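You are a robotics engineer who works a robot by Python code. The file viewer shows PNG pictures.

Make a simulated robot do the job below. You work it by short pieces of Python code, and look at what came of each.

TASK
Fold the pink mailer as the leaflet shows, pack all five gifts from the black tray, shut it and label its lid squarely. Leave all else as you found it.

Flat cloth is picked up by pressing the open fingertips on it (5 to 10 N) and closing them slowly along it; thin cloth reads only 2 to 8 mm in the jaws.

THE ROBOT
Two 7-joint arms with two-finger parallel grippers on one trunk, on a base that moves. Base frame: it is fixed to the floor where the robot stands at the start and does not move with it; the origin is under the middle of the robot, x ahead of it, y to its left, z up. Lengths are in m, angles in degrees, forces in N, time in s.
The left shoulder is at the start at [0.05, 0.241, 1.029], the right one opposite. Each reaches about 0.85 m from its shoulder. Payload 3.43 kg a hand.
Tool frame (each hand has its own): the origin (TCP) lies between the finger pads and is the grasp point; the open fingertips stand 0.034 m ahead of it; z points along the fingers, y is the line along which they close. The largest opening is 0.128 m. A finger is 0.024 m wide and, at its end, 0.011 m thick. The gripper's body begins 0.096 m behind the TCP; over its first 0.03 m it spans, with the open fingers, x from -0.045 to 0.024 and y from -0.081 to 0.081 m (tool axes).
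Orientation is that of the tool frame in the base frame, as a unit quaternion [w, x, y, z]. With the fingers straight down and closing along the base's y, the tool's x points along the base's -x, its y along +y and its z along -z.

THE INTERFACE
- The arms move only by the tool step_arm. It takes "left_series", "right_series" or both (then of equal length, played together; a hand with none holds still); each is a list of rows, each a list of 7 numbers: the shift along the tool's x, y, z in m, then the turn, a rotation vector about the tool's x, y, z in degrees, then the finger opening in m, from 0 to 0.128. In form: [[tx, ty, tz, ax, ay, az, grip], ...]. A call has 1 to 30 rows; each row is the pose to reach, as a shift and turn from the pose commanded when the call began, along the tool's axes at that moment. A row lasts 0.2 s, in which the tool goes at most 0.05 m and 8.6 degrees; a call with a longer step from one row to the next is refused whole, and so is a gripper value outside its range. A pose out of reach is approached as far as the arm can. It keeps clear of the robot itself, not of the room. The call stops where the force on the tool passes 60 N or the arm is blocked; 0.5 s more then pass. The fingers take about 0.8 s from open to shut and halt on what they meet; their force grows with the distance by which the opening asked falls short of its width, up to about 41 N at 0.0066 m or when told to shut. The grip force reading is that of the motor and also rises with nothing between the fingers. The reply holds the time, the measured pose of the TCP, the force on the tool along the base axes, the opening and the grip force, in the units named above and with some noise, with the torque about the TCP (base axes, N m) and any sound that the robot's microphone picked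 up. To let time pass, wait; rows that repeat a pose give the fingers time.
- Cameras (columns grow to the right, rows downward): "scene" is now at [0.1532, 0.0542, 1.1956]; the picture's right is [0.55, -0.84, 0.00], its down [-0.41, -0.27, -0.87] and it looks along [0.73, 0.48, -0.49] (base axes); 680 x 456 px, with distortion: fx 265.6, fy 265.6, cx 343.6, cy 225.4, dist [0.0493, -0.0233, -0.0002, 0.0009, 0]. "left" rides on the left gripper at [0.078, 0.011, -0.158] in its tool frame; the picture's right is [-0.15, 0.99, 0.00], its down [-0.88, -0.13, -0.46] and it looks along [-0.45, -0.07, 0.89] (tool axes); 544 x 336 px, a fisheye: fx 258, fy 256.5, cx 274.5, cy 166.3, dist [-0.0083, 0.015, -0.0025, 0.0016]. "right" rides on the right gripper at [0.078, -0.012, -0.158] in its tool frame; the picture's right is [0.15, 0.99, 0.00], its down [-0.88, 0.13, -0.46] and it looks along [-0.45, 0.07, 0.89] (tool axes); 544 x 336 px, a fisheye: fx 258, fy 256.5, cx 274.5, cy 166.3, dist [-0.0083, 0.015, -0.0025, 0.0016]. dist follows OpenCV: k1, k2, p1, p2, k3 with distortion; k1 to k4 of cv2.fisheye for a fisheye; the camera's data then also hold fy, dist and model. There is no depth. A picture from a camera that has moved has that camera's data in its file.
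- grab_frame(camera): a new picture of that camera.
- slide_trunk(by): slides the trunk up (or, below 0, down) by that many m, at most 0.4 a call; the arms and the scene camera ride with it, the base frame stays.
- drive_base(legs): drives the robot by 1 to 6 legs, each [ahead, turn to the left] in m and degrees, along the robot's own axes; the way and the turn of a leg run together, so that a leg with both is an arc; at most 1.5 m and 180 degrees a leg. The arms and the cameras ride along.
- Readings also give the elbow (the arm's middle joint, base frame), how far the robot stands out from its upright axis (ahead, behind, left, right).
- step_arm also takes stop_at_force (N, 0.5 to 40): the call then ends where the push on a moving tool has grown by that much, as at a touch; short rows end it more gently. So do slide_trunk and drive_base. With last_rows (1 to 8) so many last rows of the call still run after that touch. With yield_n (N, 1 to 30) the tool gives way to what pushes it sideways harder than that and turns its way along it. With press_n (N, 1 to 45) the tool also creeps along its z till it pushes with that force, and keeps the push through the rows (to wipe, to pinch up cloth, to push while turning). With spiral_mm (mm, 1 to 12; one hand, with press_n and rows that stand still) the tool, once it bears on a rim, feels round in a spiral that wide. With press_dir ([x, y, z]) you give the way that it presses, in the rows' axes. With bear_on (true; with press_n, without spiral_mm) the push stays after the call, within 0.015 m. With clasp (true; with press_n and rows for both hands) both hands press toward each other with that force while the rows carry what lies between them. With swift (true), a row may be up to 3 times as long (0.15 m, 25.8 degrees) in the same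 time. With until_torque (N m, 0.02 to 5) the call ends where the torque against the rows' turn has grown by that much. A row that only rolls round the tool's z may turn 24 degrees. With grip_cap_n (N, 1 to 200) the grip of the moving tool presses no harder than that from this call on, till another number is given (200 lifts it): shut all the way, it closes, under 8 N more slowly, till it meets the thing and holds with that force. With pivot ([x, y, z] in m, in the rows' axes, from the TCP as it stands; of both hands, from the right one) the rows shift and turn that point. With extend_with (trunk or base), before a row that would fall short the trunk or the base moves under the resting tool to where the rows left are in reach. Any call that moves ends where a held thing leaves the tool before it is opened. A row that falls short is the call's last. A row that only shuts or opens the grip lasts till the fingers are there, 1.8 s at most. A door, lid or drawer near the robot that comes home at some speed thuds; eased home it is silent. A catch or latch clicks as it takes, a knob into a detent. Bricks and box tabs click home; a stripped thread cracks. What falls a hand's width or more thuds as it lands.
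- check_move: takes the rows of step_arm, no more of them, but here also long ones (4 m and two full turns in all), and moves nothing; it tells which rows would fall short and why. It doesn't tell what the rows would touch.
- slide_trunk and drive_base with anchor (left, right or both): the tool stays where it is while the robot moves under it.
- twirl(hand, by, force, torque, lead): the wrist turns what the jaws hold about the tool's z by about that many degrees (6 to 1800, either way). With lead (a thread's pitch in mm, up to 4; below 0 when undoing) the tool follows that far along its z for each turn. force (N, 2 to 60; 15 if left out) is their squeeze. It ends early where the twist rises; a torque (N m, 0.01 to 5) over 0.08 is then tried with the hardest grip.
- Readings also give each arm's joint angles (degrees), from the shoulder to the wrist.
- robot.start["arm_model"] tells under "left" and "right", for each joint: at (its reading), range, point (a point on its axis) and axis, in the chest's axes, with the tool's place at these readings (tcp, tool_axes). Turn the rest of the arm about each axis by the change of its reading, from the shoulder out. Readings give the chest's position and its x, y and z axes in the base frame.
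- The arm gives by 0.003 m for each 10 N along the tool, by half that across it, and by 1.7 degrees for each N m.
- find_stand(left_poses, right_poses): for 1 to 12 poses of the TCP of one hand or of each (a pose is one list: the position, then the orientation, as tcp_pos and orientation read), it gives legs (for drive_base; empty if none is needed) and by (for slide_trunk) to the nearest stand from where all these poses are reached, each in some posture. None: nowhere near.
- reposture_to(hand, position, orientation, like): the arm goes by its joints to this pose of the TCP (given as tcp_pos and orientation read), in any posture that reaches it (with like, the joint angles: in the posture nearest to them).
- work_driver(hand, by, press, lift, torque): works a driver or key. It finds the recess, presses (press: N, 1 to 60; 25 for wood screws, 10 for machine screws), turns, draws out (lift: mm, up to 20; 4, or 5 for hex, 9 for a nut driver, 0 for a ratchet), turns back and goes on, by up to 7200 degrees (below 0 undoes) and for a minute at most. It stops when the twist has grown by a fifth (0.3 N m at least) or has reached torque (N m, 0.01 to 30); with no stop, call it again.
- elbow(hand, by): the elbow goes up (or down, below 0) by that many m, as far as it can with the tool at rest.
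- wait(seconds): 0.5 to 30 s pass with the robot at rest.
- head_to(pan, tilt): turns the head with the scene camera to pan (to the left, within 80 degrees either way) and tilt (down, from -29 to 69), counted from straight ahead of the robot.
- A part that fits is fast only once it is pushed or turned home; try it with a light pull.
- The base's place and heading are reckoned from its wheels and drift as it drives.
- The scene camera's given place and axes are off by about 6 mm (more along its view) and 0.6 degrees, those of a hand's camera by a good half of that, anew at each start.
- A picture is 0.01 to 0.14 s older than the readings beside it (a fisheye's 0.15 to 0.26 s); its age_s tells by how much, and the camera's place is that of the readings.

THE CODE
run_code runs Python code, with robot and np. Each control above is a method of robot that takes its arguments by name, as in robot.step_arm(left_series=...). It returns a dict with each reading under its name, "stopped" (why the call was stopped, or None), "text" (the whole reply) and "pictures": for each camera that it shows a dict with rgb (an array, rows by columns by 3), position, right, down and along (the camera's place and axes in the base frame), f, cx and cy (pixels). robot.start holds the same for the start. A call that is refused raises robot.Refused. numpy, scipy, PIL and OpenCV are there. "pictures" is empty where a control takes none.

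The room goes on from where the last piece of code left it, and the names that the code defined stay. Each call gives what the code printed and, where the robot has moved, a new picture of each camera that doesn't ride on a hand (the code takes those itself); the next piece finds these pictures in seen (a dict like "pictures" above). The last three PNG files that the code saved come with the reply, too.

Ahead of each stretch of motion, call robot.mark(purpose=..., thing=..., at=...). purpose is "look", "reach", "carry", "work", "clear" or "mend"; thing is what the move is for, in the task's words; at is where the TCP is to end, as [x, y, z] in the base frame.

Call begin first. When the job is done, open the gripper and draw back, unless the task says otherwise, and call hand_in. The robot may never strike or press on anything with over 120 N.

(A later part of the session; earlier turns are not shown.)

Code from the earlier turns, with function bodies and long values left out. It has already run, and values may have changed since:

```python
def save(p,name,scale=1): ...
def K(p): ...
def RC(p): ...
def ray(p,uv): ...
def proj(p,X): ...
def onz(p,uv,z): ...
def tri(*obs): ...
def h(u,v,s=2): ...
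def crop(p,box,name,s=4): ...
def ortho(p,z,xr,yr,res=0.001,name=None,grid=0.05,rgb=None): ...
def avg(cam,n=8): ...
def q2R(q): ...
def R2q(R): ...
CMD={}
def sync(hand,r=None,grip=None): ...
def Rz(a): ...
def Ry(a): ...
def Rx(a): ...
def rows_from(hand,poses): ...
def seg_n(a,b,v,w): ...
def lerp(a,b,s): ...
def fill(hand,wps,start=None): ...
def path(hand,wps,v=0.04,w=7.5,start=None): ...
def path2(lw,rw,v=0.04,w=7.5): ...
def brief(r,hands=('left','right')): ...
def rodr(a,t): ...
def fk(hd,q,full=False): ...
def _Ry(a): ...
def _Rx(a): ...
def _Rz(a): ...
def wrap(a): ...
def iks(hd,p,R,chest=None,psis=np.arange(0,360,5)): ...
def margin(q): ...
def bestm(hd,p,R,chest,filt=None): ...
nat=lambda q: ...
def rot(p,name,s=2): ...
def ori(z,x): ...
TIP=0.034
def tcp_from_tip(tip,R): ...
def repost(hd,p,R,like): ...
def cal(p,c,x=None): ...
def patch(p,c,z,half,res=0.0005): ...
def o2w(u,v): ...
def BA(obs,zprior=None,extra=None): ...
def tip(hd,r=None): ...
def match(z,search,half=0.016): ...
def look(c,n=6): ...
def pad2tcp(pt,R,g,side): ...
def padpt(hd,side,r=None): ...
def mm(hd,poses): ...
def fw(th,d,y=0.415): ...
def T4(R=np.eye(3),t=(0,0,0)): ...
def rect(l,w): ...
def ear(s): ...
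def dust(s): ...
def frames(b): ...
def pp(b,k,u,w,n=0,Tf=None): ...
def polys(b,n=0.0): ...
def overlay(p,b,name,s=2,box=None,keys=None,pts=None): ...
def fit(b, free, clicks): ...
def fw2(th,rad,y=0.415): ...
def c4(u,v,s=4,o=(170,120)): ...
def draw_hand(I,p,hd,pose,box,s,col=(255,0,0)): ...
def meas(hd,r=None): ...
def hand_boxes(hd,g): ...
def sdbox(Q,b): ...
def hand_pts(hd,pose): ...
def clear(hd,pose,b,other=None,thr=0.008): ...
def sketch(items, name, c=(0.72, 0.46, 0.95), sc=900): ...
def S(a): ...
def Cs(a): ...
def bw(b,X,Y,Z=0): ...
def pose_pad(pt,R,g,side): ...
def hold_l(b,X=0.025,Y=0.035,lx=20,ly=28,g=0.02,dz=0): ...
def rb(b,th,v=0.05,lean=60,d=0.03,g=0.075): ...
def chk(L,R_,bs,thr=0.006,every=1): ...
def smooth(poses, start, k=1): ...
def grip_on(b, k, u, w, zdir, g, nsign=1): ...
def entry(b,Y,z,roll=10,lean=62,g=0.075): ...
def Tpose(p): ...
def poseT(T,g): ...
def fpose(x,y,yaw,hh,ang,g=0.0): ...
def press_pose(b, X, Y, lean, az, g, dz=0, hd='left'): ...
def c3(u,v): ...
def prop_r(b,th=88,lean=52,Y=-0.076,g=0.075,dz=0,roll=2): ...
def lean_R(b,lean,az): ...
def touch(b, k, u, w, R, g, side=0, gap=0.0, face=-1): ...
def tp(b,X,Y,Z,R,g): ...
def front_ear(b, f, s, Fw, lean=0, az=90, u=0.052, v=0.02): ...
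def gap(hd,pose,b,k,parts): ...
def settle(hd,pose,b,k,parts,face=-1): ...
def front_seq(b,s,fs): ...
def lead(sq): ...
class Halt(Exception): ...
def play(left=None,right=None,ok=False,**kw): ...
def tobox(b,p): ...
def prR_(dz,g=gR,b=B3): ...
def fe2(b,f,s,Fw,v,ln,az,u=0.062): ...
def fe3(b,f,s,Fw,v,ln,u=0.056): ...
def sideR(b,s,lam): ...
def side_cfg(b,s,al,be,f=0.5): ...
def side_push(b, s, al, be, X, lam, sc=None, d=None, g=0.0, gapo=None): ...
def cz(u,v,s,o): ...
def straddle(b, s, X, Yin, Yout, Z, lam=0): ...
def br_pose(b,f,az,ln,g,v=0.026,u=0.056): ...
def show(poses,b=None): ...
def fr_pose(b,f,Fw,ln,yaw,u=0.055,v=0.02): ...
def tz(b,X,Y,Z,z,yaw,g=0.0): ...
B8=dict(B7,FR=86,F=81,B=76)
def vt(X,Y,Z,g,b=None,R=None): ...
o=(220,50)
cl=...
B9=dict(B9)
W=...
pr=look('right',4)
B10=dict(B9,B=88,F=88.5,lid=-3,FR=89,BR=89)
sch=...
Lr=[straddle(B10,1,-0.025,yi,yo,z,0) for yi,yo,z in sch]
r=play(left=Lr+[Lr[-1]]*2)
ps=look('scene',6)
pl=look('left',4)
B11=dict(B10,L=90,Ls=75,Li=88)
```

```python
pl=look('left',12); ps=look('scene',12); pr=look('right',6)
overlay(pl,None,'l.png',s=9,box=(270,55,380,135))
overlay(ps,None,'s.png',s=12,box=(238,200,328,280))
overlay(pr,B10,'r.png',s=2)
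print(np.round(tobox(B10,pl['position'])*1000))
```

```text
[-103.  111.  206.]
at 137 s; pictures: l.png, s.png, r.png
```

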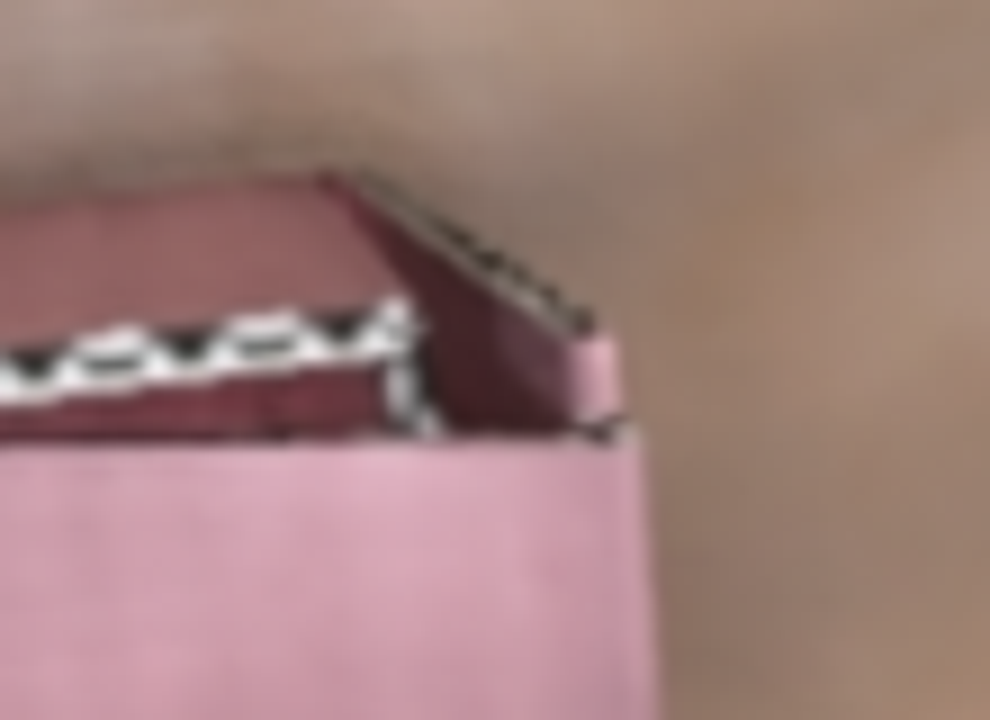

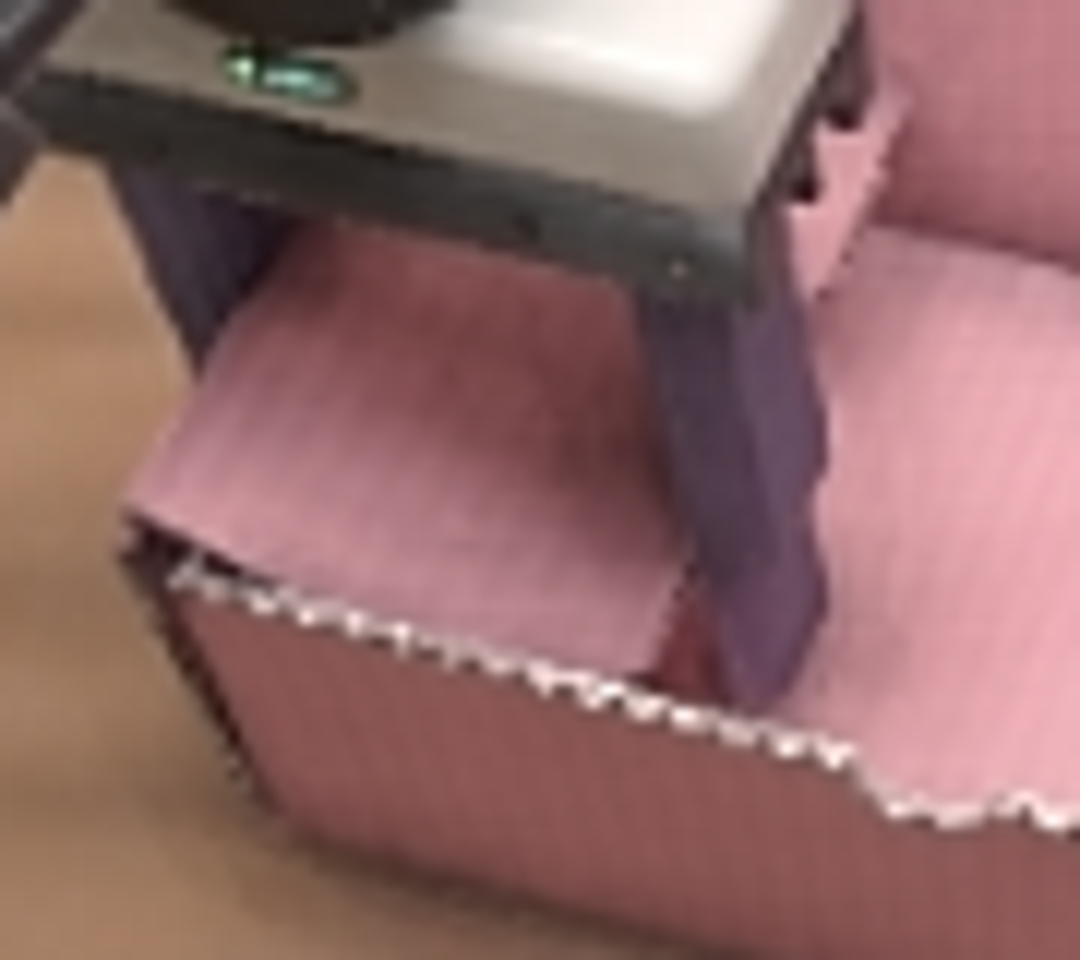

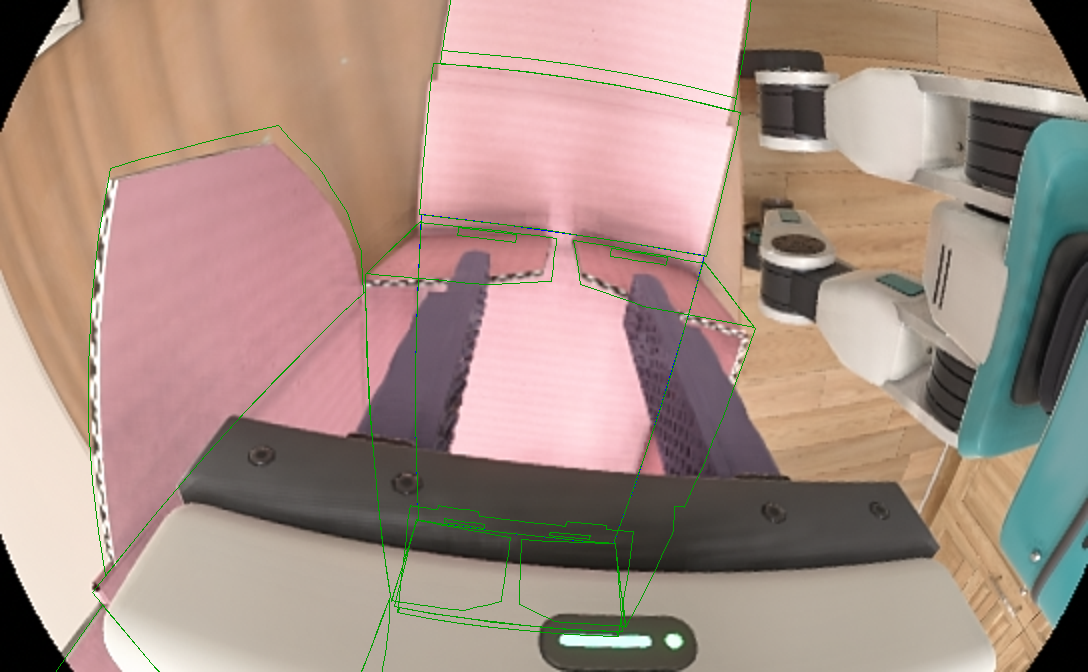

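```python
o1=(270,55); o2=(238,200)
cl=[(pr,('R',0.083,0.0805),h(437,77)),(pr,('R',0.083,-0.0805),h(733,125)),
    (pl,('F',0,-0.1195,-0.0015),cz(322,177,9,o1)),(pl,('F',0.083,-0.1195),cz(405,325,9,o1)),(pl,('L',0.083,0.0805),cz(595,335,9,o1)),
    (pl,('base',-0.056,-0.116),h(159,287)),(pl,('base',-0.028,-0.116),h(180,337)),(pl,('base',0.028,-0.116),h(218,416)),(pl,('base',0.056,-0.116),h(238,459)),
    (ps,('F',0.083,-0.1195),cz(185,572,12,o2)),(ps,('L',0.083,0.0805),cz(122,552,12,o2)),(ps,('L',0,0.0805),cz(265,818,12,o2)),
    (ps,('Li',0.0805,0.074),cz(645,675,12,o2)),(ps,('Li',0.0805,-0.074),cz(908,95,12,o2)),(ps,('Li',0,0.0765),cz(130,505,12,o2)),(pl,('Li',0,0.0765),cz(612,432,9,o1))]
B11=fit(dict(B10,L=86,Ls=20,Li=108),['x','y','yaw','F','L','Ls','Li'],cl)
overlay(pl,B11,'l.png',s=2); overlay(ps,B11,'s.png',s=4,box=(220,150,500,340)); overlay(pl,B11,'l2.png',s=9,box=(270,55,380,135))
print(np.round(tobox(B11,padpt('left',-1))*1000,1),np.round(tobox(B11,padpt('left',1))*1000,1),np.round(tobox(B11,tip('right'))*1000,1))
print('edge',np.round(tobox(B11,pp(B11,'Li',0.0835,0.04))*1000,1),'hinge',np.round(tobox(B11,pp(B11,'Li',0,0.04))*1000,1))
```

```text
{'x': np.float64(0.7152), 'y': np.float64(0.4659), 'yaw': np.float64(-15.6719), 'F': np.float64(88.2119), 'L': np.float64(86.3374), 'Ls': np.float64(11.4228), 'Li': np.float64(107.5693)} res [4.6 1.5 4.  3.5 0.2 2.1 1.4 2.2 1.8 1.4 1.6 2.9 5.8 2.8 1.7 0.4]
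[-27.   59.6  12. ] [-27.3 129.1  11.8] [   0.4 -129.8   79.5]
edge [-40.   51.9  54. ] hinge [-40.  127.4  89.8]
at 137 s; pictures: l.png, s.png, l2.png
```

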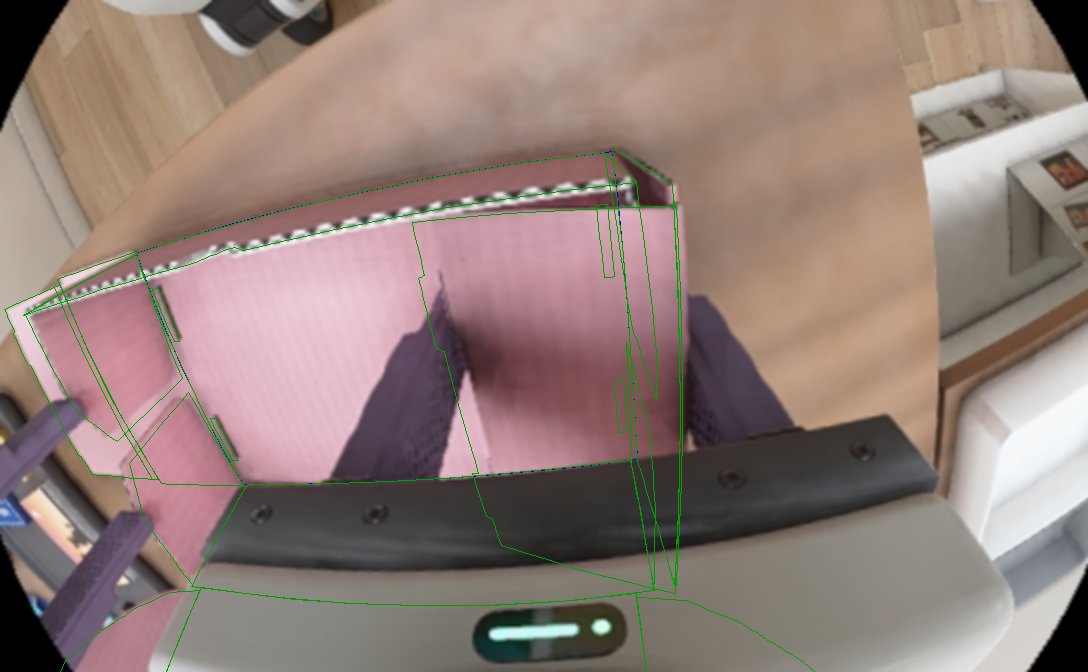

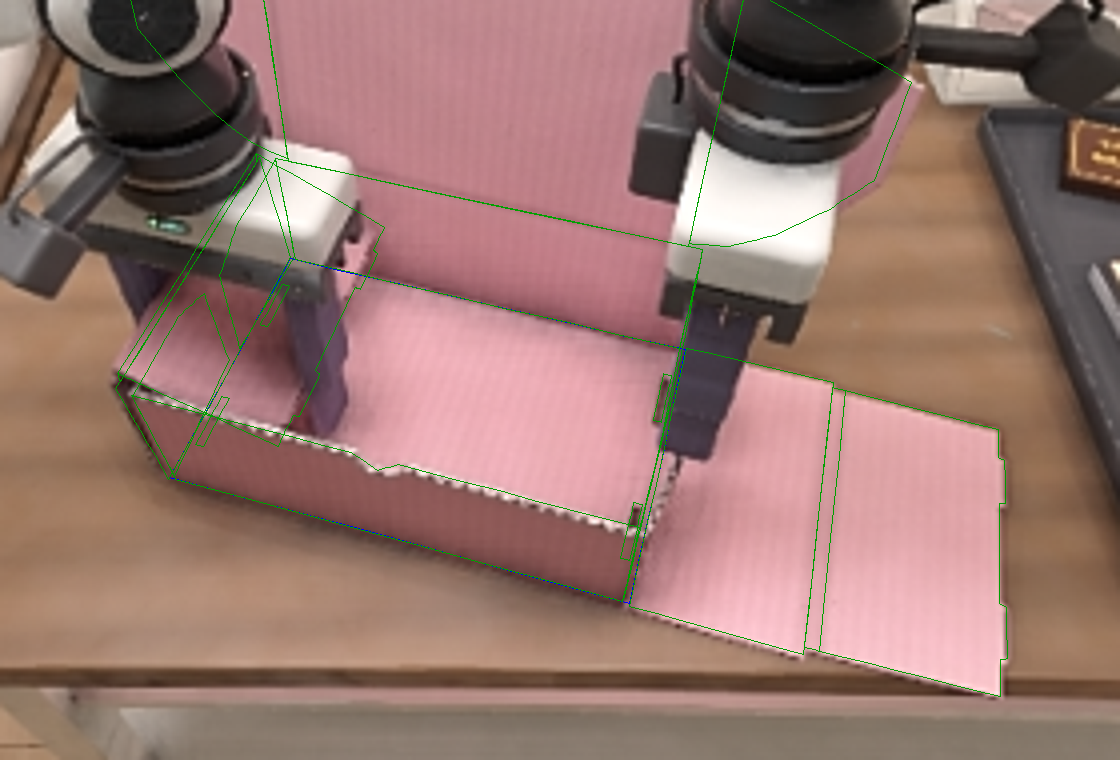

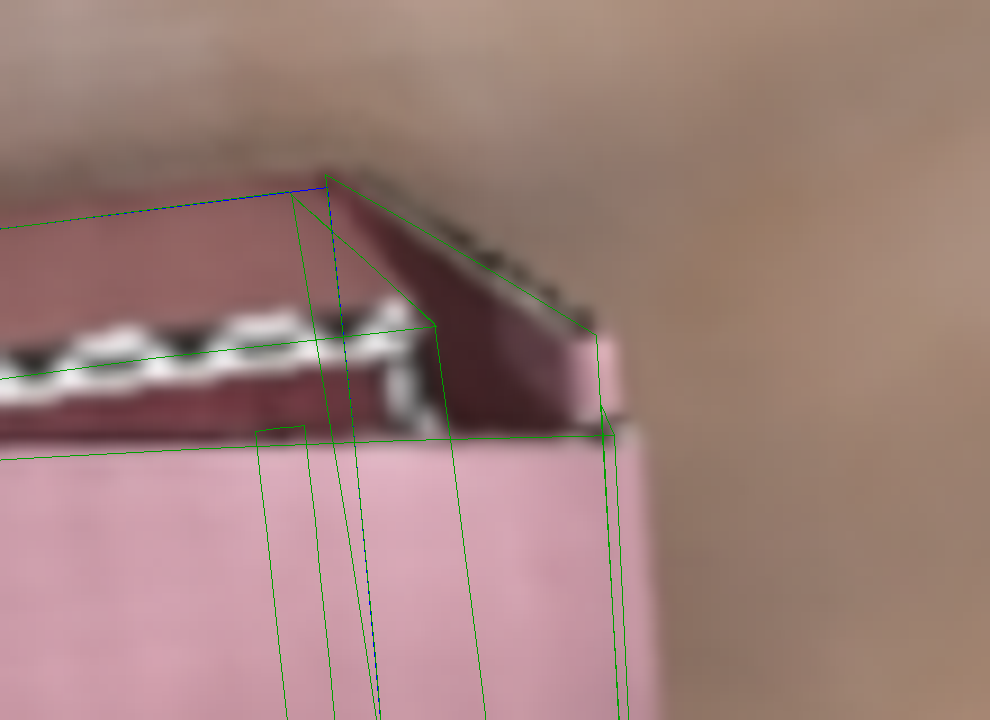

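```python
robot.mark(purpose='mend',thing='left inner wall: get the fingertip onto its face',at=[float(v) for v in straddle(B11,1,-0.027,0.093,0.1226,0.072,0)[0]])
sch=[(0.0545,0.1275,0.012),(0.0505,0.1235,0.013),(0.0495,0.1226,0.016),(0.0495,0.1226,0.022)]
Lr=[straddle(B11,1,-0.027,yi,yo,z,0) for yi,yo,z in sch]
r=play(left=Lr+[Lr[-1]]*2); brief(r,('right',))
print(np.round(tobox(B11,padpt('left',-1))*1000,1),np.round(tobox(B11,padpt('left',1))*1000,1))
ps=look('scene',6); pl=look('left',8)
B12=dict(B11,L=90,Ls=45,Li=85)
overlay(ps,B12,'s.png',s=4,box=(220,150,500,340)); overlay(pl,B12,'l.png',s=2); overlay(pl,None,'l2.png',s=9,box=(270,55,380,135))
```

```text
left pos [0.7125 0.5564 0.9084] F [1.2, 4.5, -1.1] T [0.09, 0.08, 0.2] w 0.0799 ff 23.2 err [0.1 0.3 0.9] 0.4
  > left_mean force: [0.44, 4.02, -0.48]
  > right_mean force: [-4.15, -3.64, 22.09]
  > left joints allow a turn about the tool's z of: [220.0, -120.0]
  > stops so far: 1, the hardest at 63 N
  right pos [0.6778 0.3395 0.9628] F [-4.2, -2.3, 21.8] T [-0.13, -0.18, -0.05] w 0.0553 ff 0.0 err [ 0.1 -0.3  6.3] 1.1
  > left_mean force: [0.44, 4.02, -0.48]
  > right_mean force: [-4.15, -3.64, 22.09]
  > left joints allow a turn about the tool's z of: [220.0, -120.0]
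  > stops so far: 1, the hardest at 63 N
[-26.9  46.6  22.7] [-27.2 126.5  23.1]
at 139 s; pictures: scene, s.png, l.png, l2.png
```

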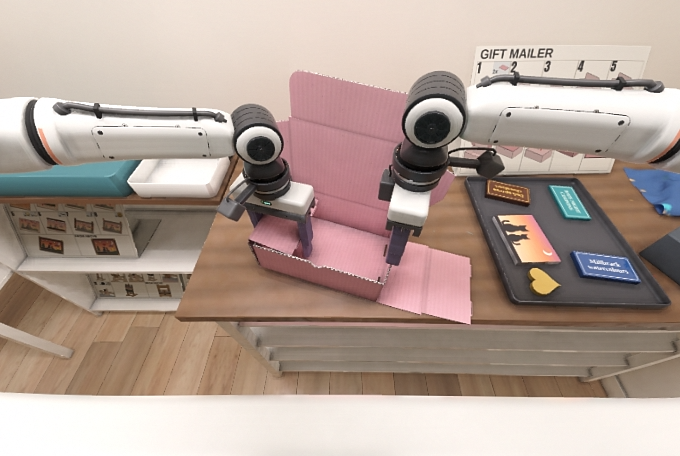

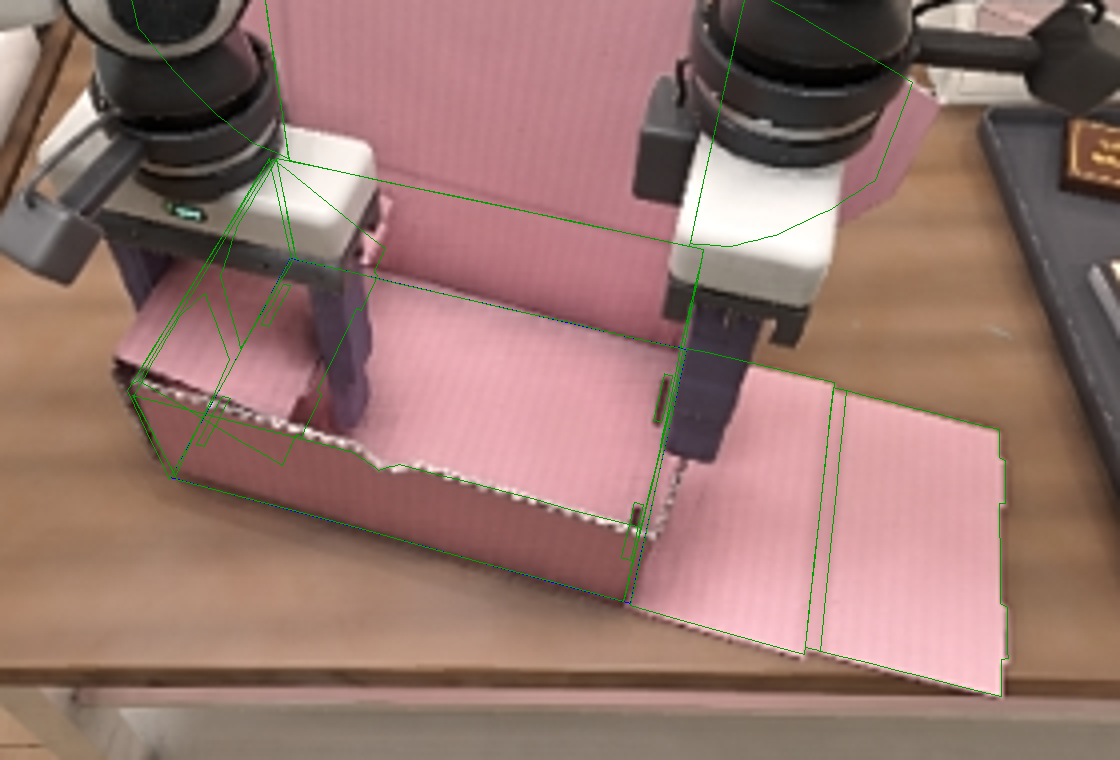

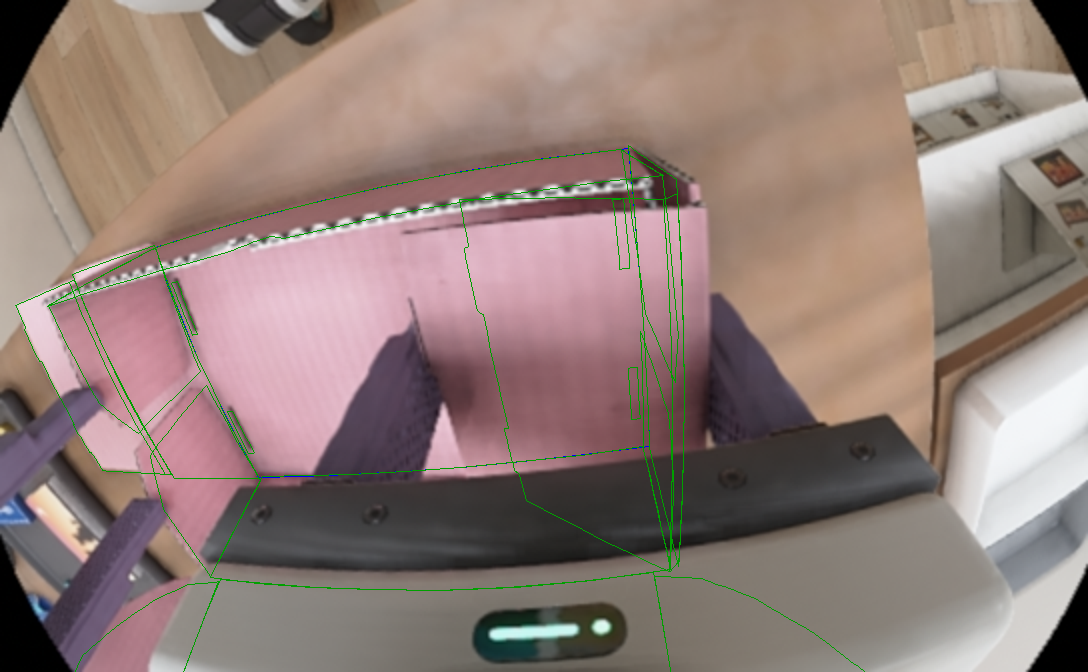

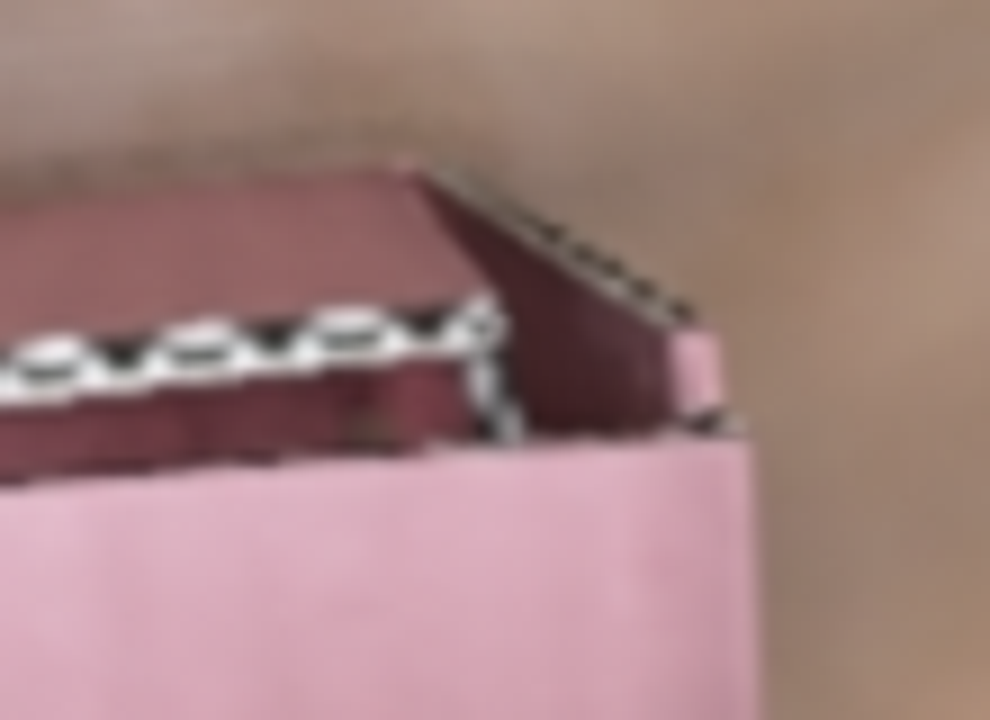

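```python
pr=look('right',4); overlay(pr,B11,'r0.png',s=2)
c0=tobox(B11,CMD['right'][0]+TIP*CMD['right'][1][:,2]); print(np.round(c0*1000,1))
RVb=Rz(B11['yaw'])@ori([0,0,-1],[0,-1,0])
Rr=[tp(B11,-0.002,y,0.0705,RVb,0.056) for y in (-0.126,-0.120,-0.114,-0.108,-0.103,-0.100)]
sch=[(0.0515,0.1265,0.018),(0.0515,0.1275,0.014),(0.043,0.133,0.014),(0.036,0.136,0.014),(0.034,0.136,0.014),(0.034,0.136,0.014)]
Lr=[straddle(B11,1,-0.027,yi,yo,z,0) for yi,yo,z in sch]
r=play(left=Lr+[Lr[-1]]*2,right=Rr)
print(np.round(tobox(B11,padpt('left',-1))*1000,1),np.round(tobox(B11,padpt('left',1))*1000,1),np.round(tobox(B11,tip('right'))*1000,1))
ps=look('scene',6); pl=look('left',6); pr=look('right',4)
B12=dict(B11,L=82,Ls=25,Li=60,FR=112,BR=112)
overlay(ps,B12,'s.png',s=4,box=(220,130,500,340)); overlay(pl,B12,'l.png',s=2); overlay(pr,B12,'r.png',s=2)
```

```text
[  -2.1 -131.6   71. ]
  left pos [0.7133 0.5532 0.9005] F [1.2, 0.7, 1.2] T [0.03, 0.0, 0.02] w 0.1022 ff 0.6 err [ 1.1 -1.9  1. ] 0.3
  right pos [0.6867 0.3713 0.9624] F [-4.4, -0.2, 16.7] T [-0.08, -0.06, 0.01] w 0.0562 ff 0.0 err [0.4 1.1 6.4] 0.7
  > left_mean force: [-0.03, 0.76, 0.1]
  > right_mean force: [-3.53, -0.6, 16.36]
  > left joints allow a turn about the tool's z of: [220.0, -120.0]
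  > right joints allow a turn about the tool's z of: [170.0, -170.0]
  > stops so far: 1, the hardest at 63 N
[-25.1  32.4  15. ] [-25.4 134.6  15. ] [ -1.5 -98.8  76.9]
at 141 s; pictures: scene, s.png, l.png, r.png
```

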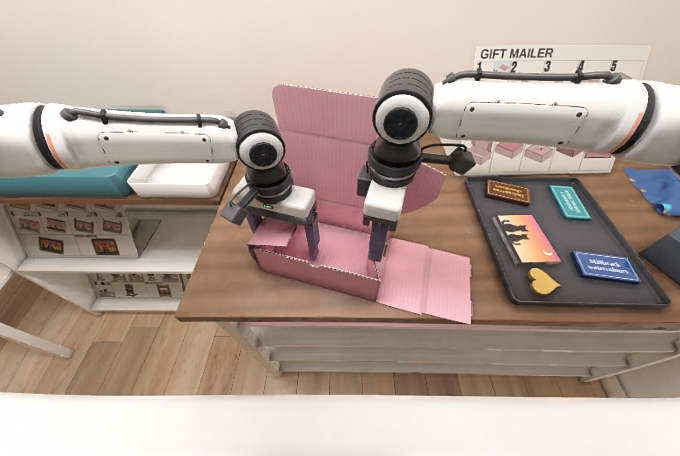

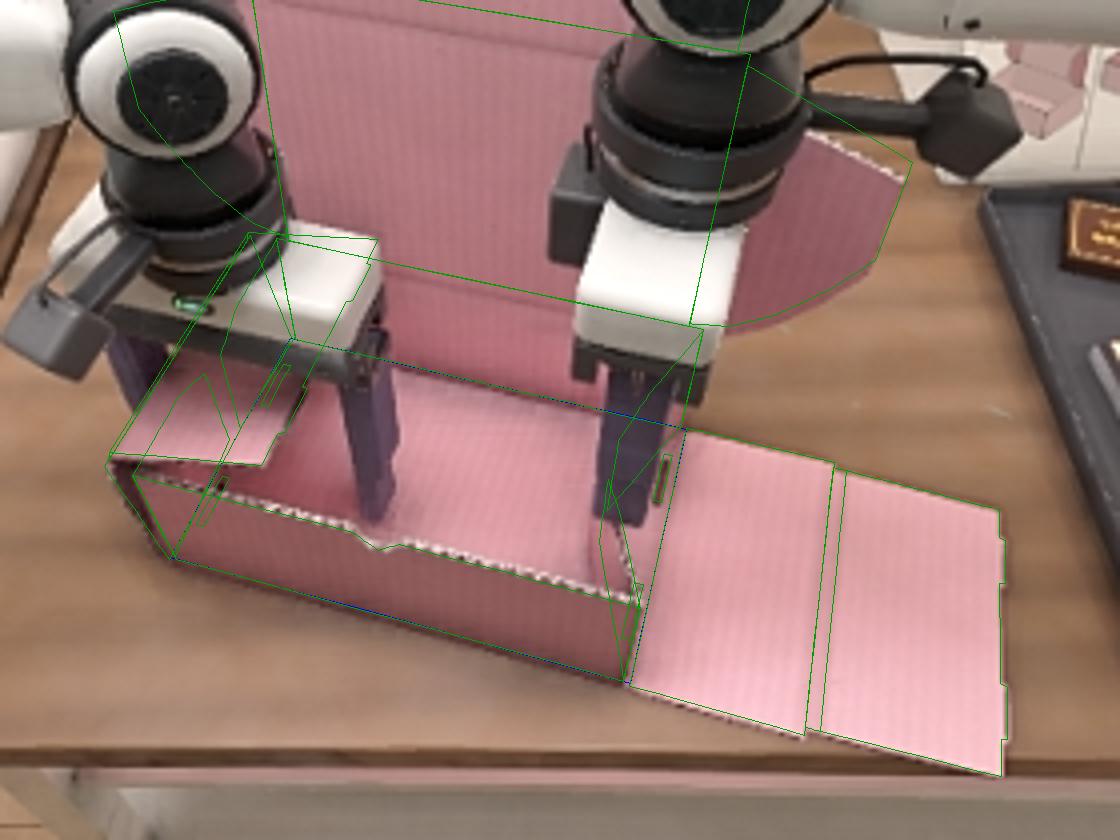

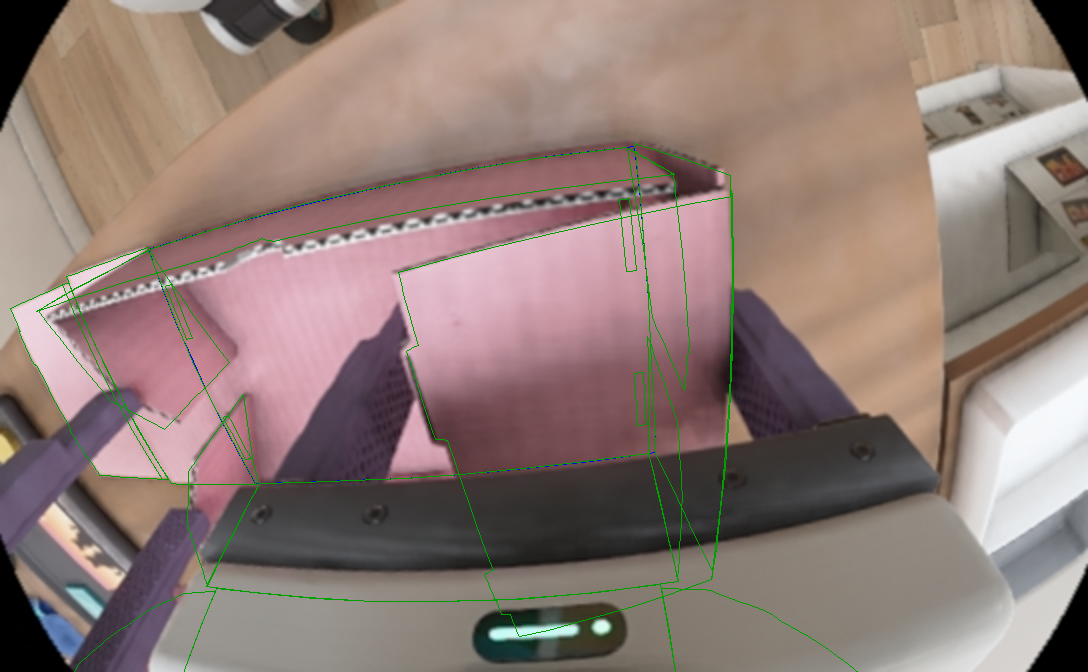

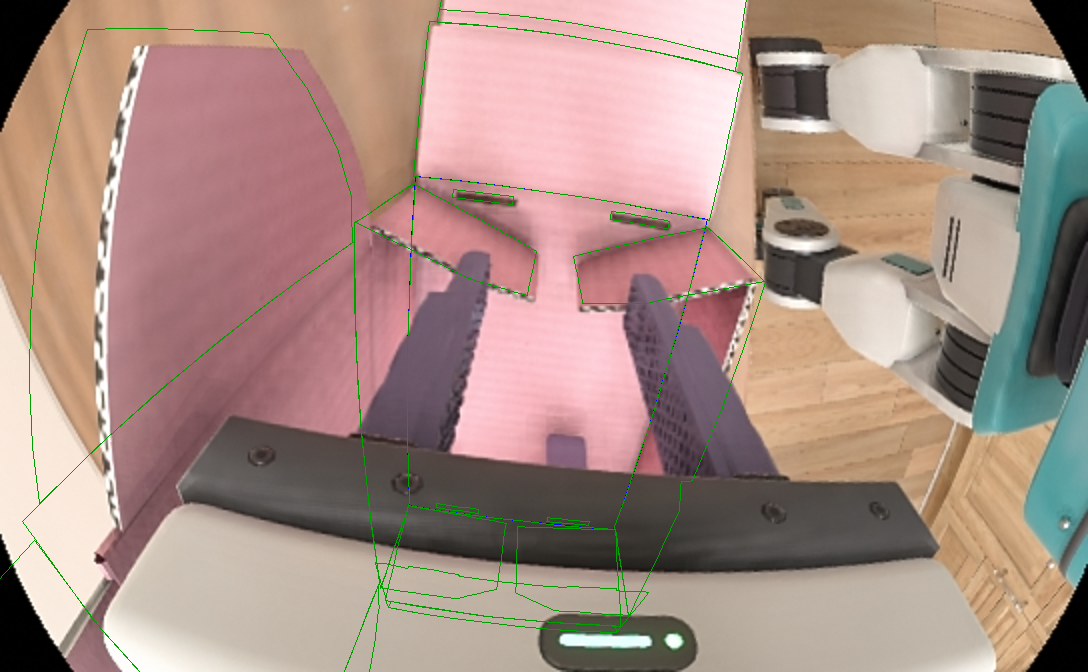

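```python
B12=dict(B11,L=83.5,Ls=25,Li=60,FR=114,BR=114,F=90.5,B=90.5,lid=-1)
def outer(b,s,X,Yo,Z,lam,g):
    # pose by the OUTER pad's tip edge
    R=sideR(b,s,lam); return (bw(b,X,s*Yo,Z)-R@np.array([0,s*g/2,TIP]),R,g)
def lead(P,f=0.5,g0=None):
    gs=[p[2] for p in P]; return [(p[0],p[1],gs[i]+f*(gs[min(i+1,len(P)-1)]-gs[i])) for i,p in enumerate(P)]
X0=-0.020
sch=[(-.026,.136,.030,0,.102),(-.025,.136,.048,0,.102),(-.024,.1355,.063,3,.102),(-.023,.1335,.069,10,.102),(-.022,.131,.072,17,.102),(-.021,.130,.073,24,.102),
     (X0,.130,.073,26,.086),(X0,.130,.073,26,.068),(X0,.1295,.073,26,.050),(X0,.129,.073,24,.036),(X0,.1275,.072,17,.029),(X0,.1255,.071,9,.028),(X0,.1245,.069,2,.028)]
Lr=[outer(B12,1,*a) for a in sch]
cf=[dict(B12,L=l) for l in (83,83,83,84,85.5,86,86,86,86,87,88,89,90)]
chk(Lr,None,cf,thr=0.005); print(mm('left',Lr))
```

```text
0 L {'f+1/L': 3.7, 'f+2/L': 1.4, 'f+2/Ls': 1.4, 'f+2/Li': 3.5} R {}
1 L {'f+1/L': 1.4, 'f+2/L': 1.4, 'f+1/Ls': 1.4, 'f+2/Ls': 1.4, 'f+2/Li': 3.5} R {}
2 L {'f+1/L': 1.9, 'f+1/Ls': 1.9, 'f+1/Li': 4.4} R {}
3 L {'f+1/L': 1.9, 'f+1/Ls': 2.6} R {}
4 L {'f+1/L': 0.9, 'f+1/Ls': 3.1} R {}
5 L {'f+1/L': 0.8, 'f+1/Ls': 3.6} R {}
6 L {'f+1/L': 0.8, 'f+1/Ls': 3.9} R {}
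7 L {'f+1/L': 0.8, 'f+1/Ls': 3.9, 'f-1/Li': 3.0} R {}
8 L {'f+1/L': 0.4, 'f+1/Ls': 3.4, 'f-1/Li': -1.9} R {}
9 L {'f+1/FL': 4.9, 'f+1/L': 1.0, 'f+1/Ls': 4.0, 'f-1/Li': -5.9} R {}
10 L {'f+1/FL': 3.3, 'f+1/L': 0.5, 'f+1/Ls': 3.2, 'f-1/Li': -5.4} R {}
11 L {'f+1/FL': 1.2, 'f+1/L': -0.1, 'f+1/Ls': 1.4, 'f-1/Li': -5.8} R {}
12 L {'f+1/FL': 0.0, 'f+1/L': 0.1, 'f+1/Ls': 0.5, 'f+1/Li': 3.7, 'f-1/Li': -6.6} R {}
13 rows; every row is in reach
[39, 37, 39, 38, 41, 45, 43, 43, 42, 42, 42, 37, 38]
at 141 s; pictures: scene
```

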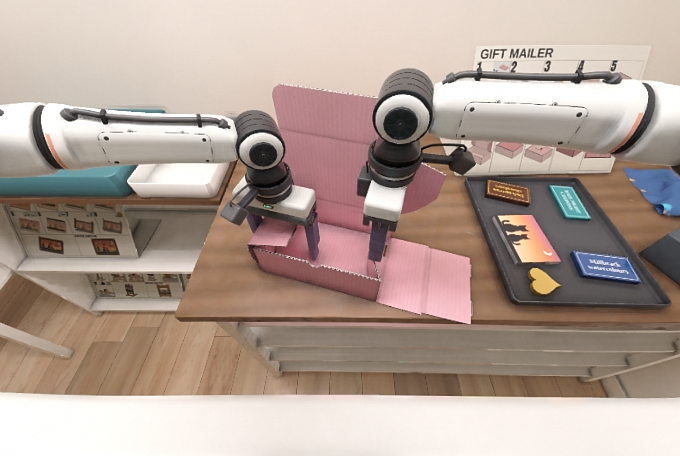

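```python
Rr=[tp(B11,-0.001,-0.100,0.0675,RVb,0.056)]
r=play(left=Lr[:6]+[Lr[5]],right=Rr)
print(np.round(tobox(B11,padpt('left',-1))*1000,1),np.round(tobox(B11,padpt('left',1))*1000,1),np.round(tobox(B11,tip('right'))*1000,1))
ps=look('scene',6); pl=look('left',6)
b=dict(B12,L=86)
overlay(ps,b,'s.png',s=4,box=(190,110,470,320)); overlay(pl,b,'l.png',s=2)
```

```text
left pos [0.72   0.564  0.9753] F [-0.1, 3.0, -1.8] T [0.1, 0.04, 0.03] w 0.1024 ff 1.3 err [-1.2 -1.2 -1. ] 0.2
  right pos [0.6879 0.3731 0.9616] F [-5.9, 0.8, 22.6] T [0.02, 0.03, 0.08] w 0.0566 ff 0.1 err [0.7 3.2 8.6] 0.6
  > left joints allow a turn about the tool's z of: [200.0, -160.0]
  > right joints allow a turn about the tool's z of: [170.0, -170.0]
  > stops so far: 1, the hardest at 63 N
[-21.7  35.1 113.7] [-21.9 128.6  71.8] [ -0.9 -96.7  76.1]
at 143 s; pictures: scene, s.png, l.png
```

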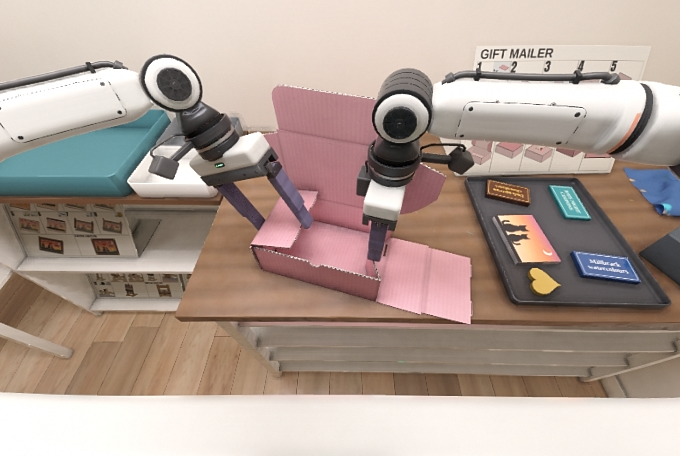

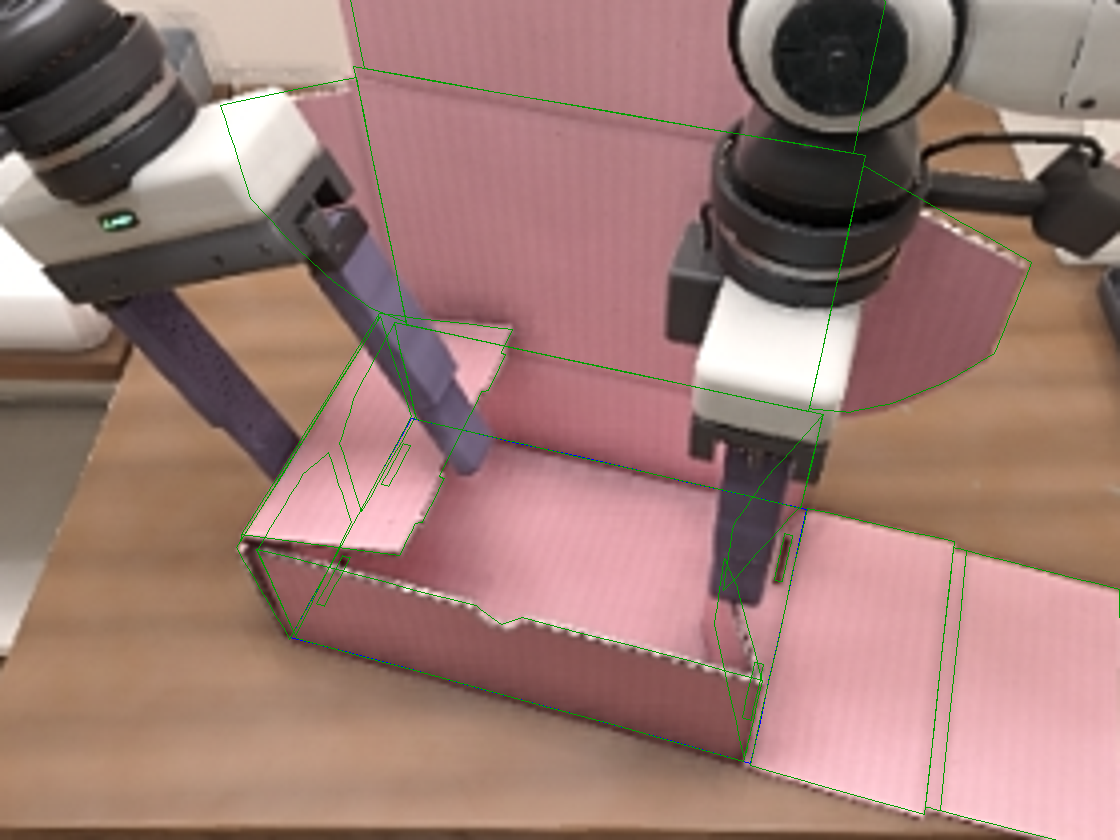

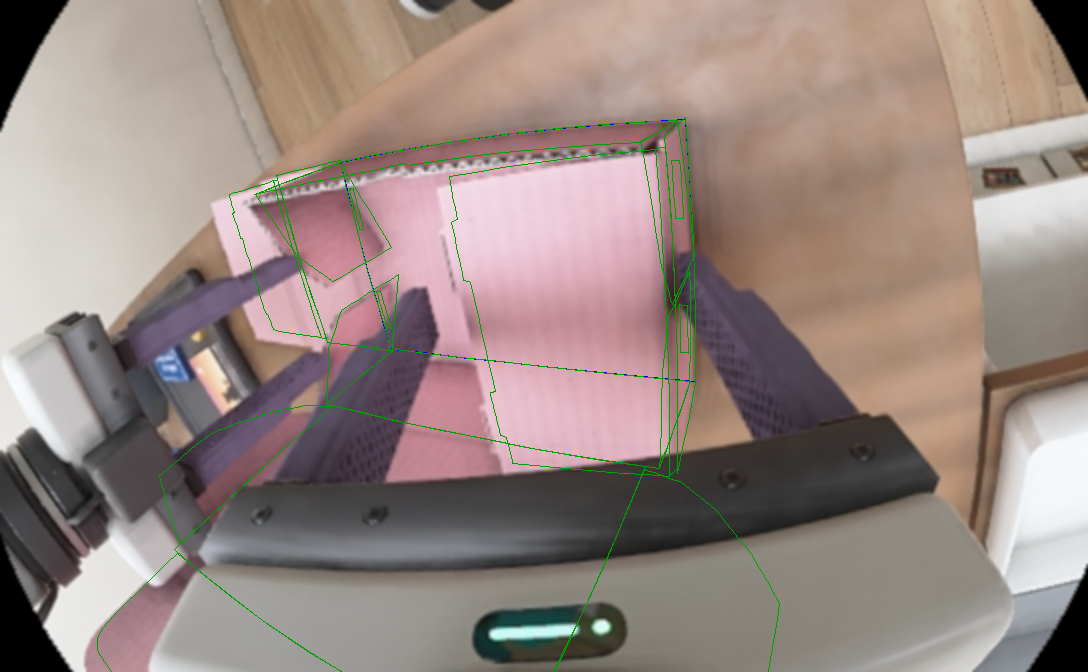

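```python
pl=look('left',10); pr=look('right',6)
overlay(pl,b,'l.png',s=5,box=(200,45,380,245)); overlay(pl,None,'l2.png',s=8,box=(200,50,360,130)); overlay(pr,b,'r.png',s=4,box=(150,70,420,270))
print(np.round(tobox(B11,pl['position'])*1000))
```

```text
[-102.  168.  269.]
at 143 s; pictures: l.png, l2.png, r.png
```

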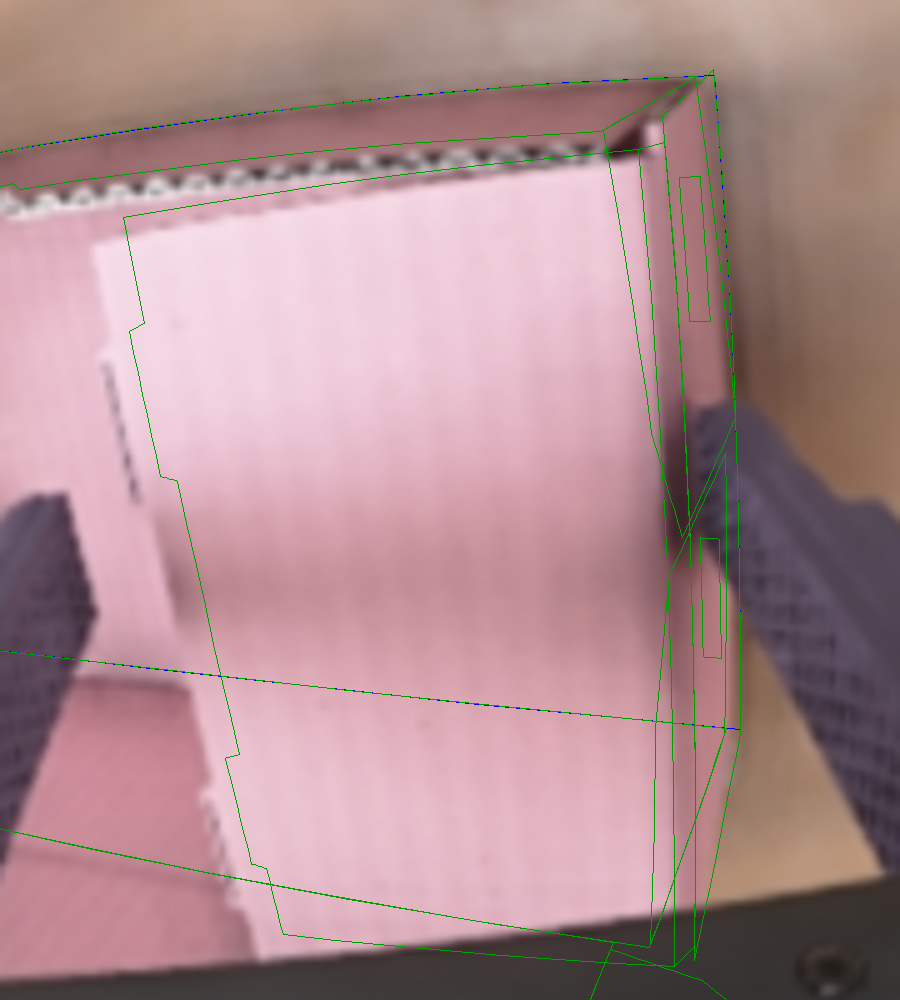

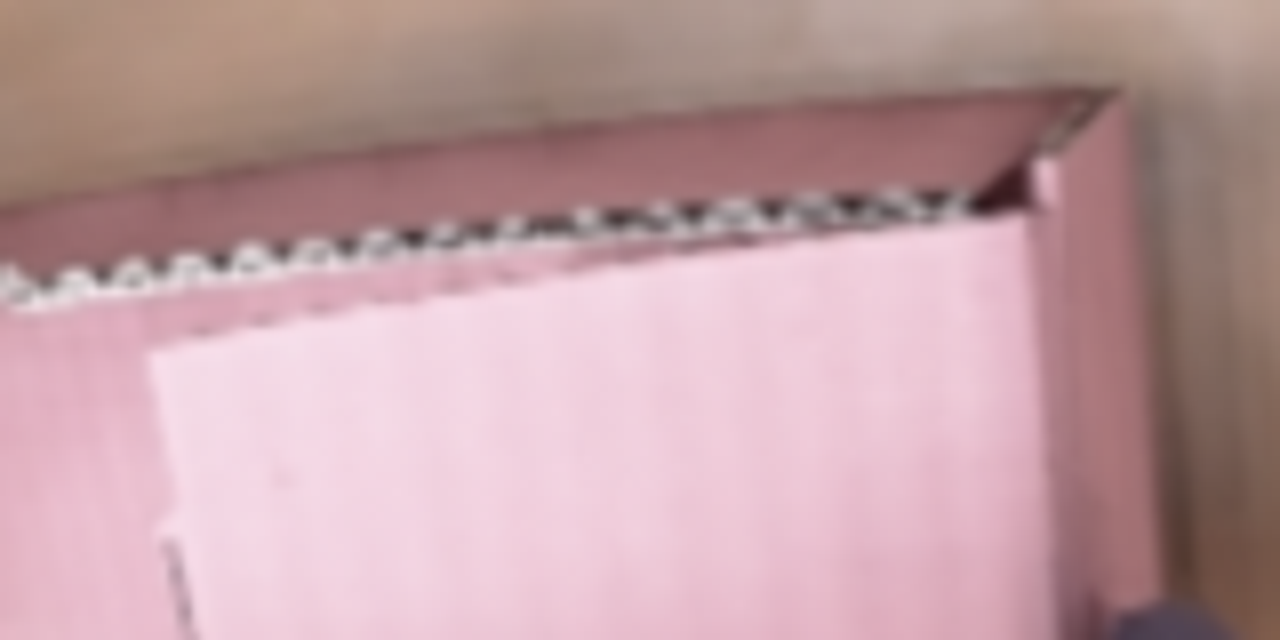

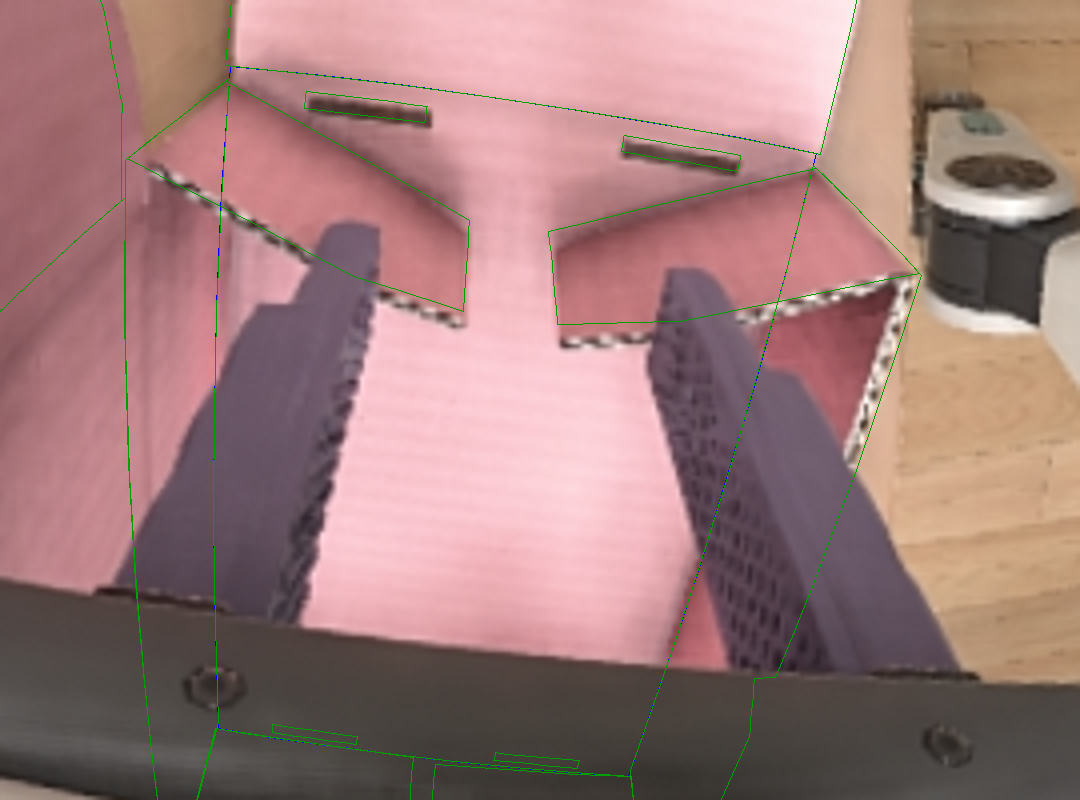

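```python
Rr=[tp(B11,-0.002,-0.101,0.0695,RVb,0.064),tp(B11,-0.003,-0.102,0.0715,RVb,0.064)]
robot.mark(purpose='work',thing='roll the left inner wall over',at=[float(v) for v in Lr[-1][0]])
P=lead(Lr[6:10],0.5)
r=play(left=P+[P[-1]]*2,right=Rr)
print(np.round(tobox(B11,padpt('left',-1))*1000,1),np.round(tobox(B11,padpt('left',1))*1000,1),np.round(tobox(B11,tip('right'))*1000,1))
ps=look('scene',6); pl=look('left',10); pr=look('right',6)
b=dict(B12,L=87,Ls=35,Li=65,F=89.5,B=89.5)
overlay(ps,b,'s.png',s=4,box=(190,110,470,320)); overlay(pl,None,'l.png',s=6,box=(190,45,380,200)); overlay(pr,b,'r.png',s=4,box=(150,70,420,270))
```

```text
left pos [0.7297 0.5937 0.9626] F [0.6, 3.5, -0.3] T [0.26, -0.29, -0.02] w 0.084 ff 28.1 err [-0.4  0.7 -0.3] 1.1
  right pos [0.6872 0.3709 0.9641] F [1.5, 2.6, 17.9] T [0.07, -0.09, 0.06] w 0.0638 ff 0.0 err [2.4 2.4 7.1] 1.0
  > left_mean force: [0.65, 1.88, -0.37]
  > right_mean force: [1.24, 3.45, 18.17]
  > left joints allow a turn about the tool's z of: [200.0, -150.0]
  > right joints allow a turn about the tool's z of: [170.0, -170.0]
  > stops so far: 1, the hardest at 63 N
[-20.4  75.   96.1] [-20.5 152.4  63.4] [ -0.7 -98.9  78.6]
at 145 s; pictures: scene, s.png, l.png, r.png
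```

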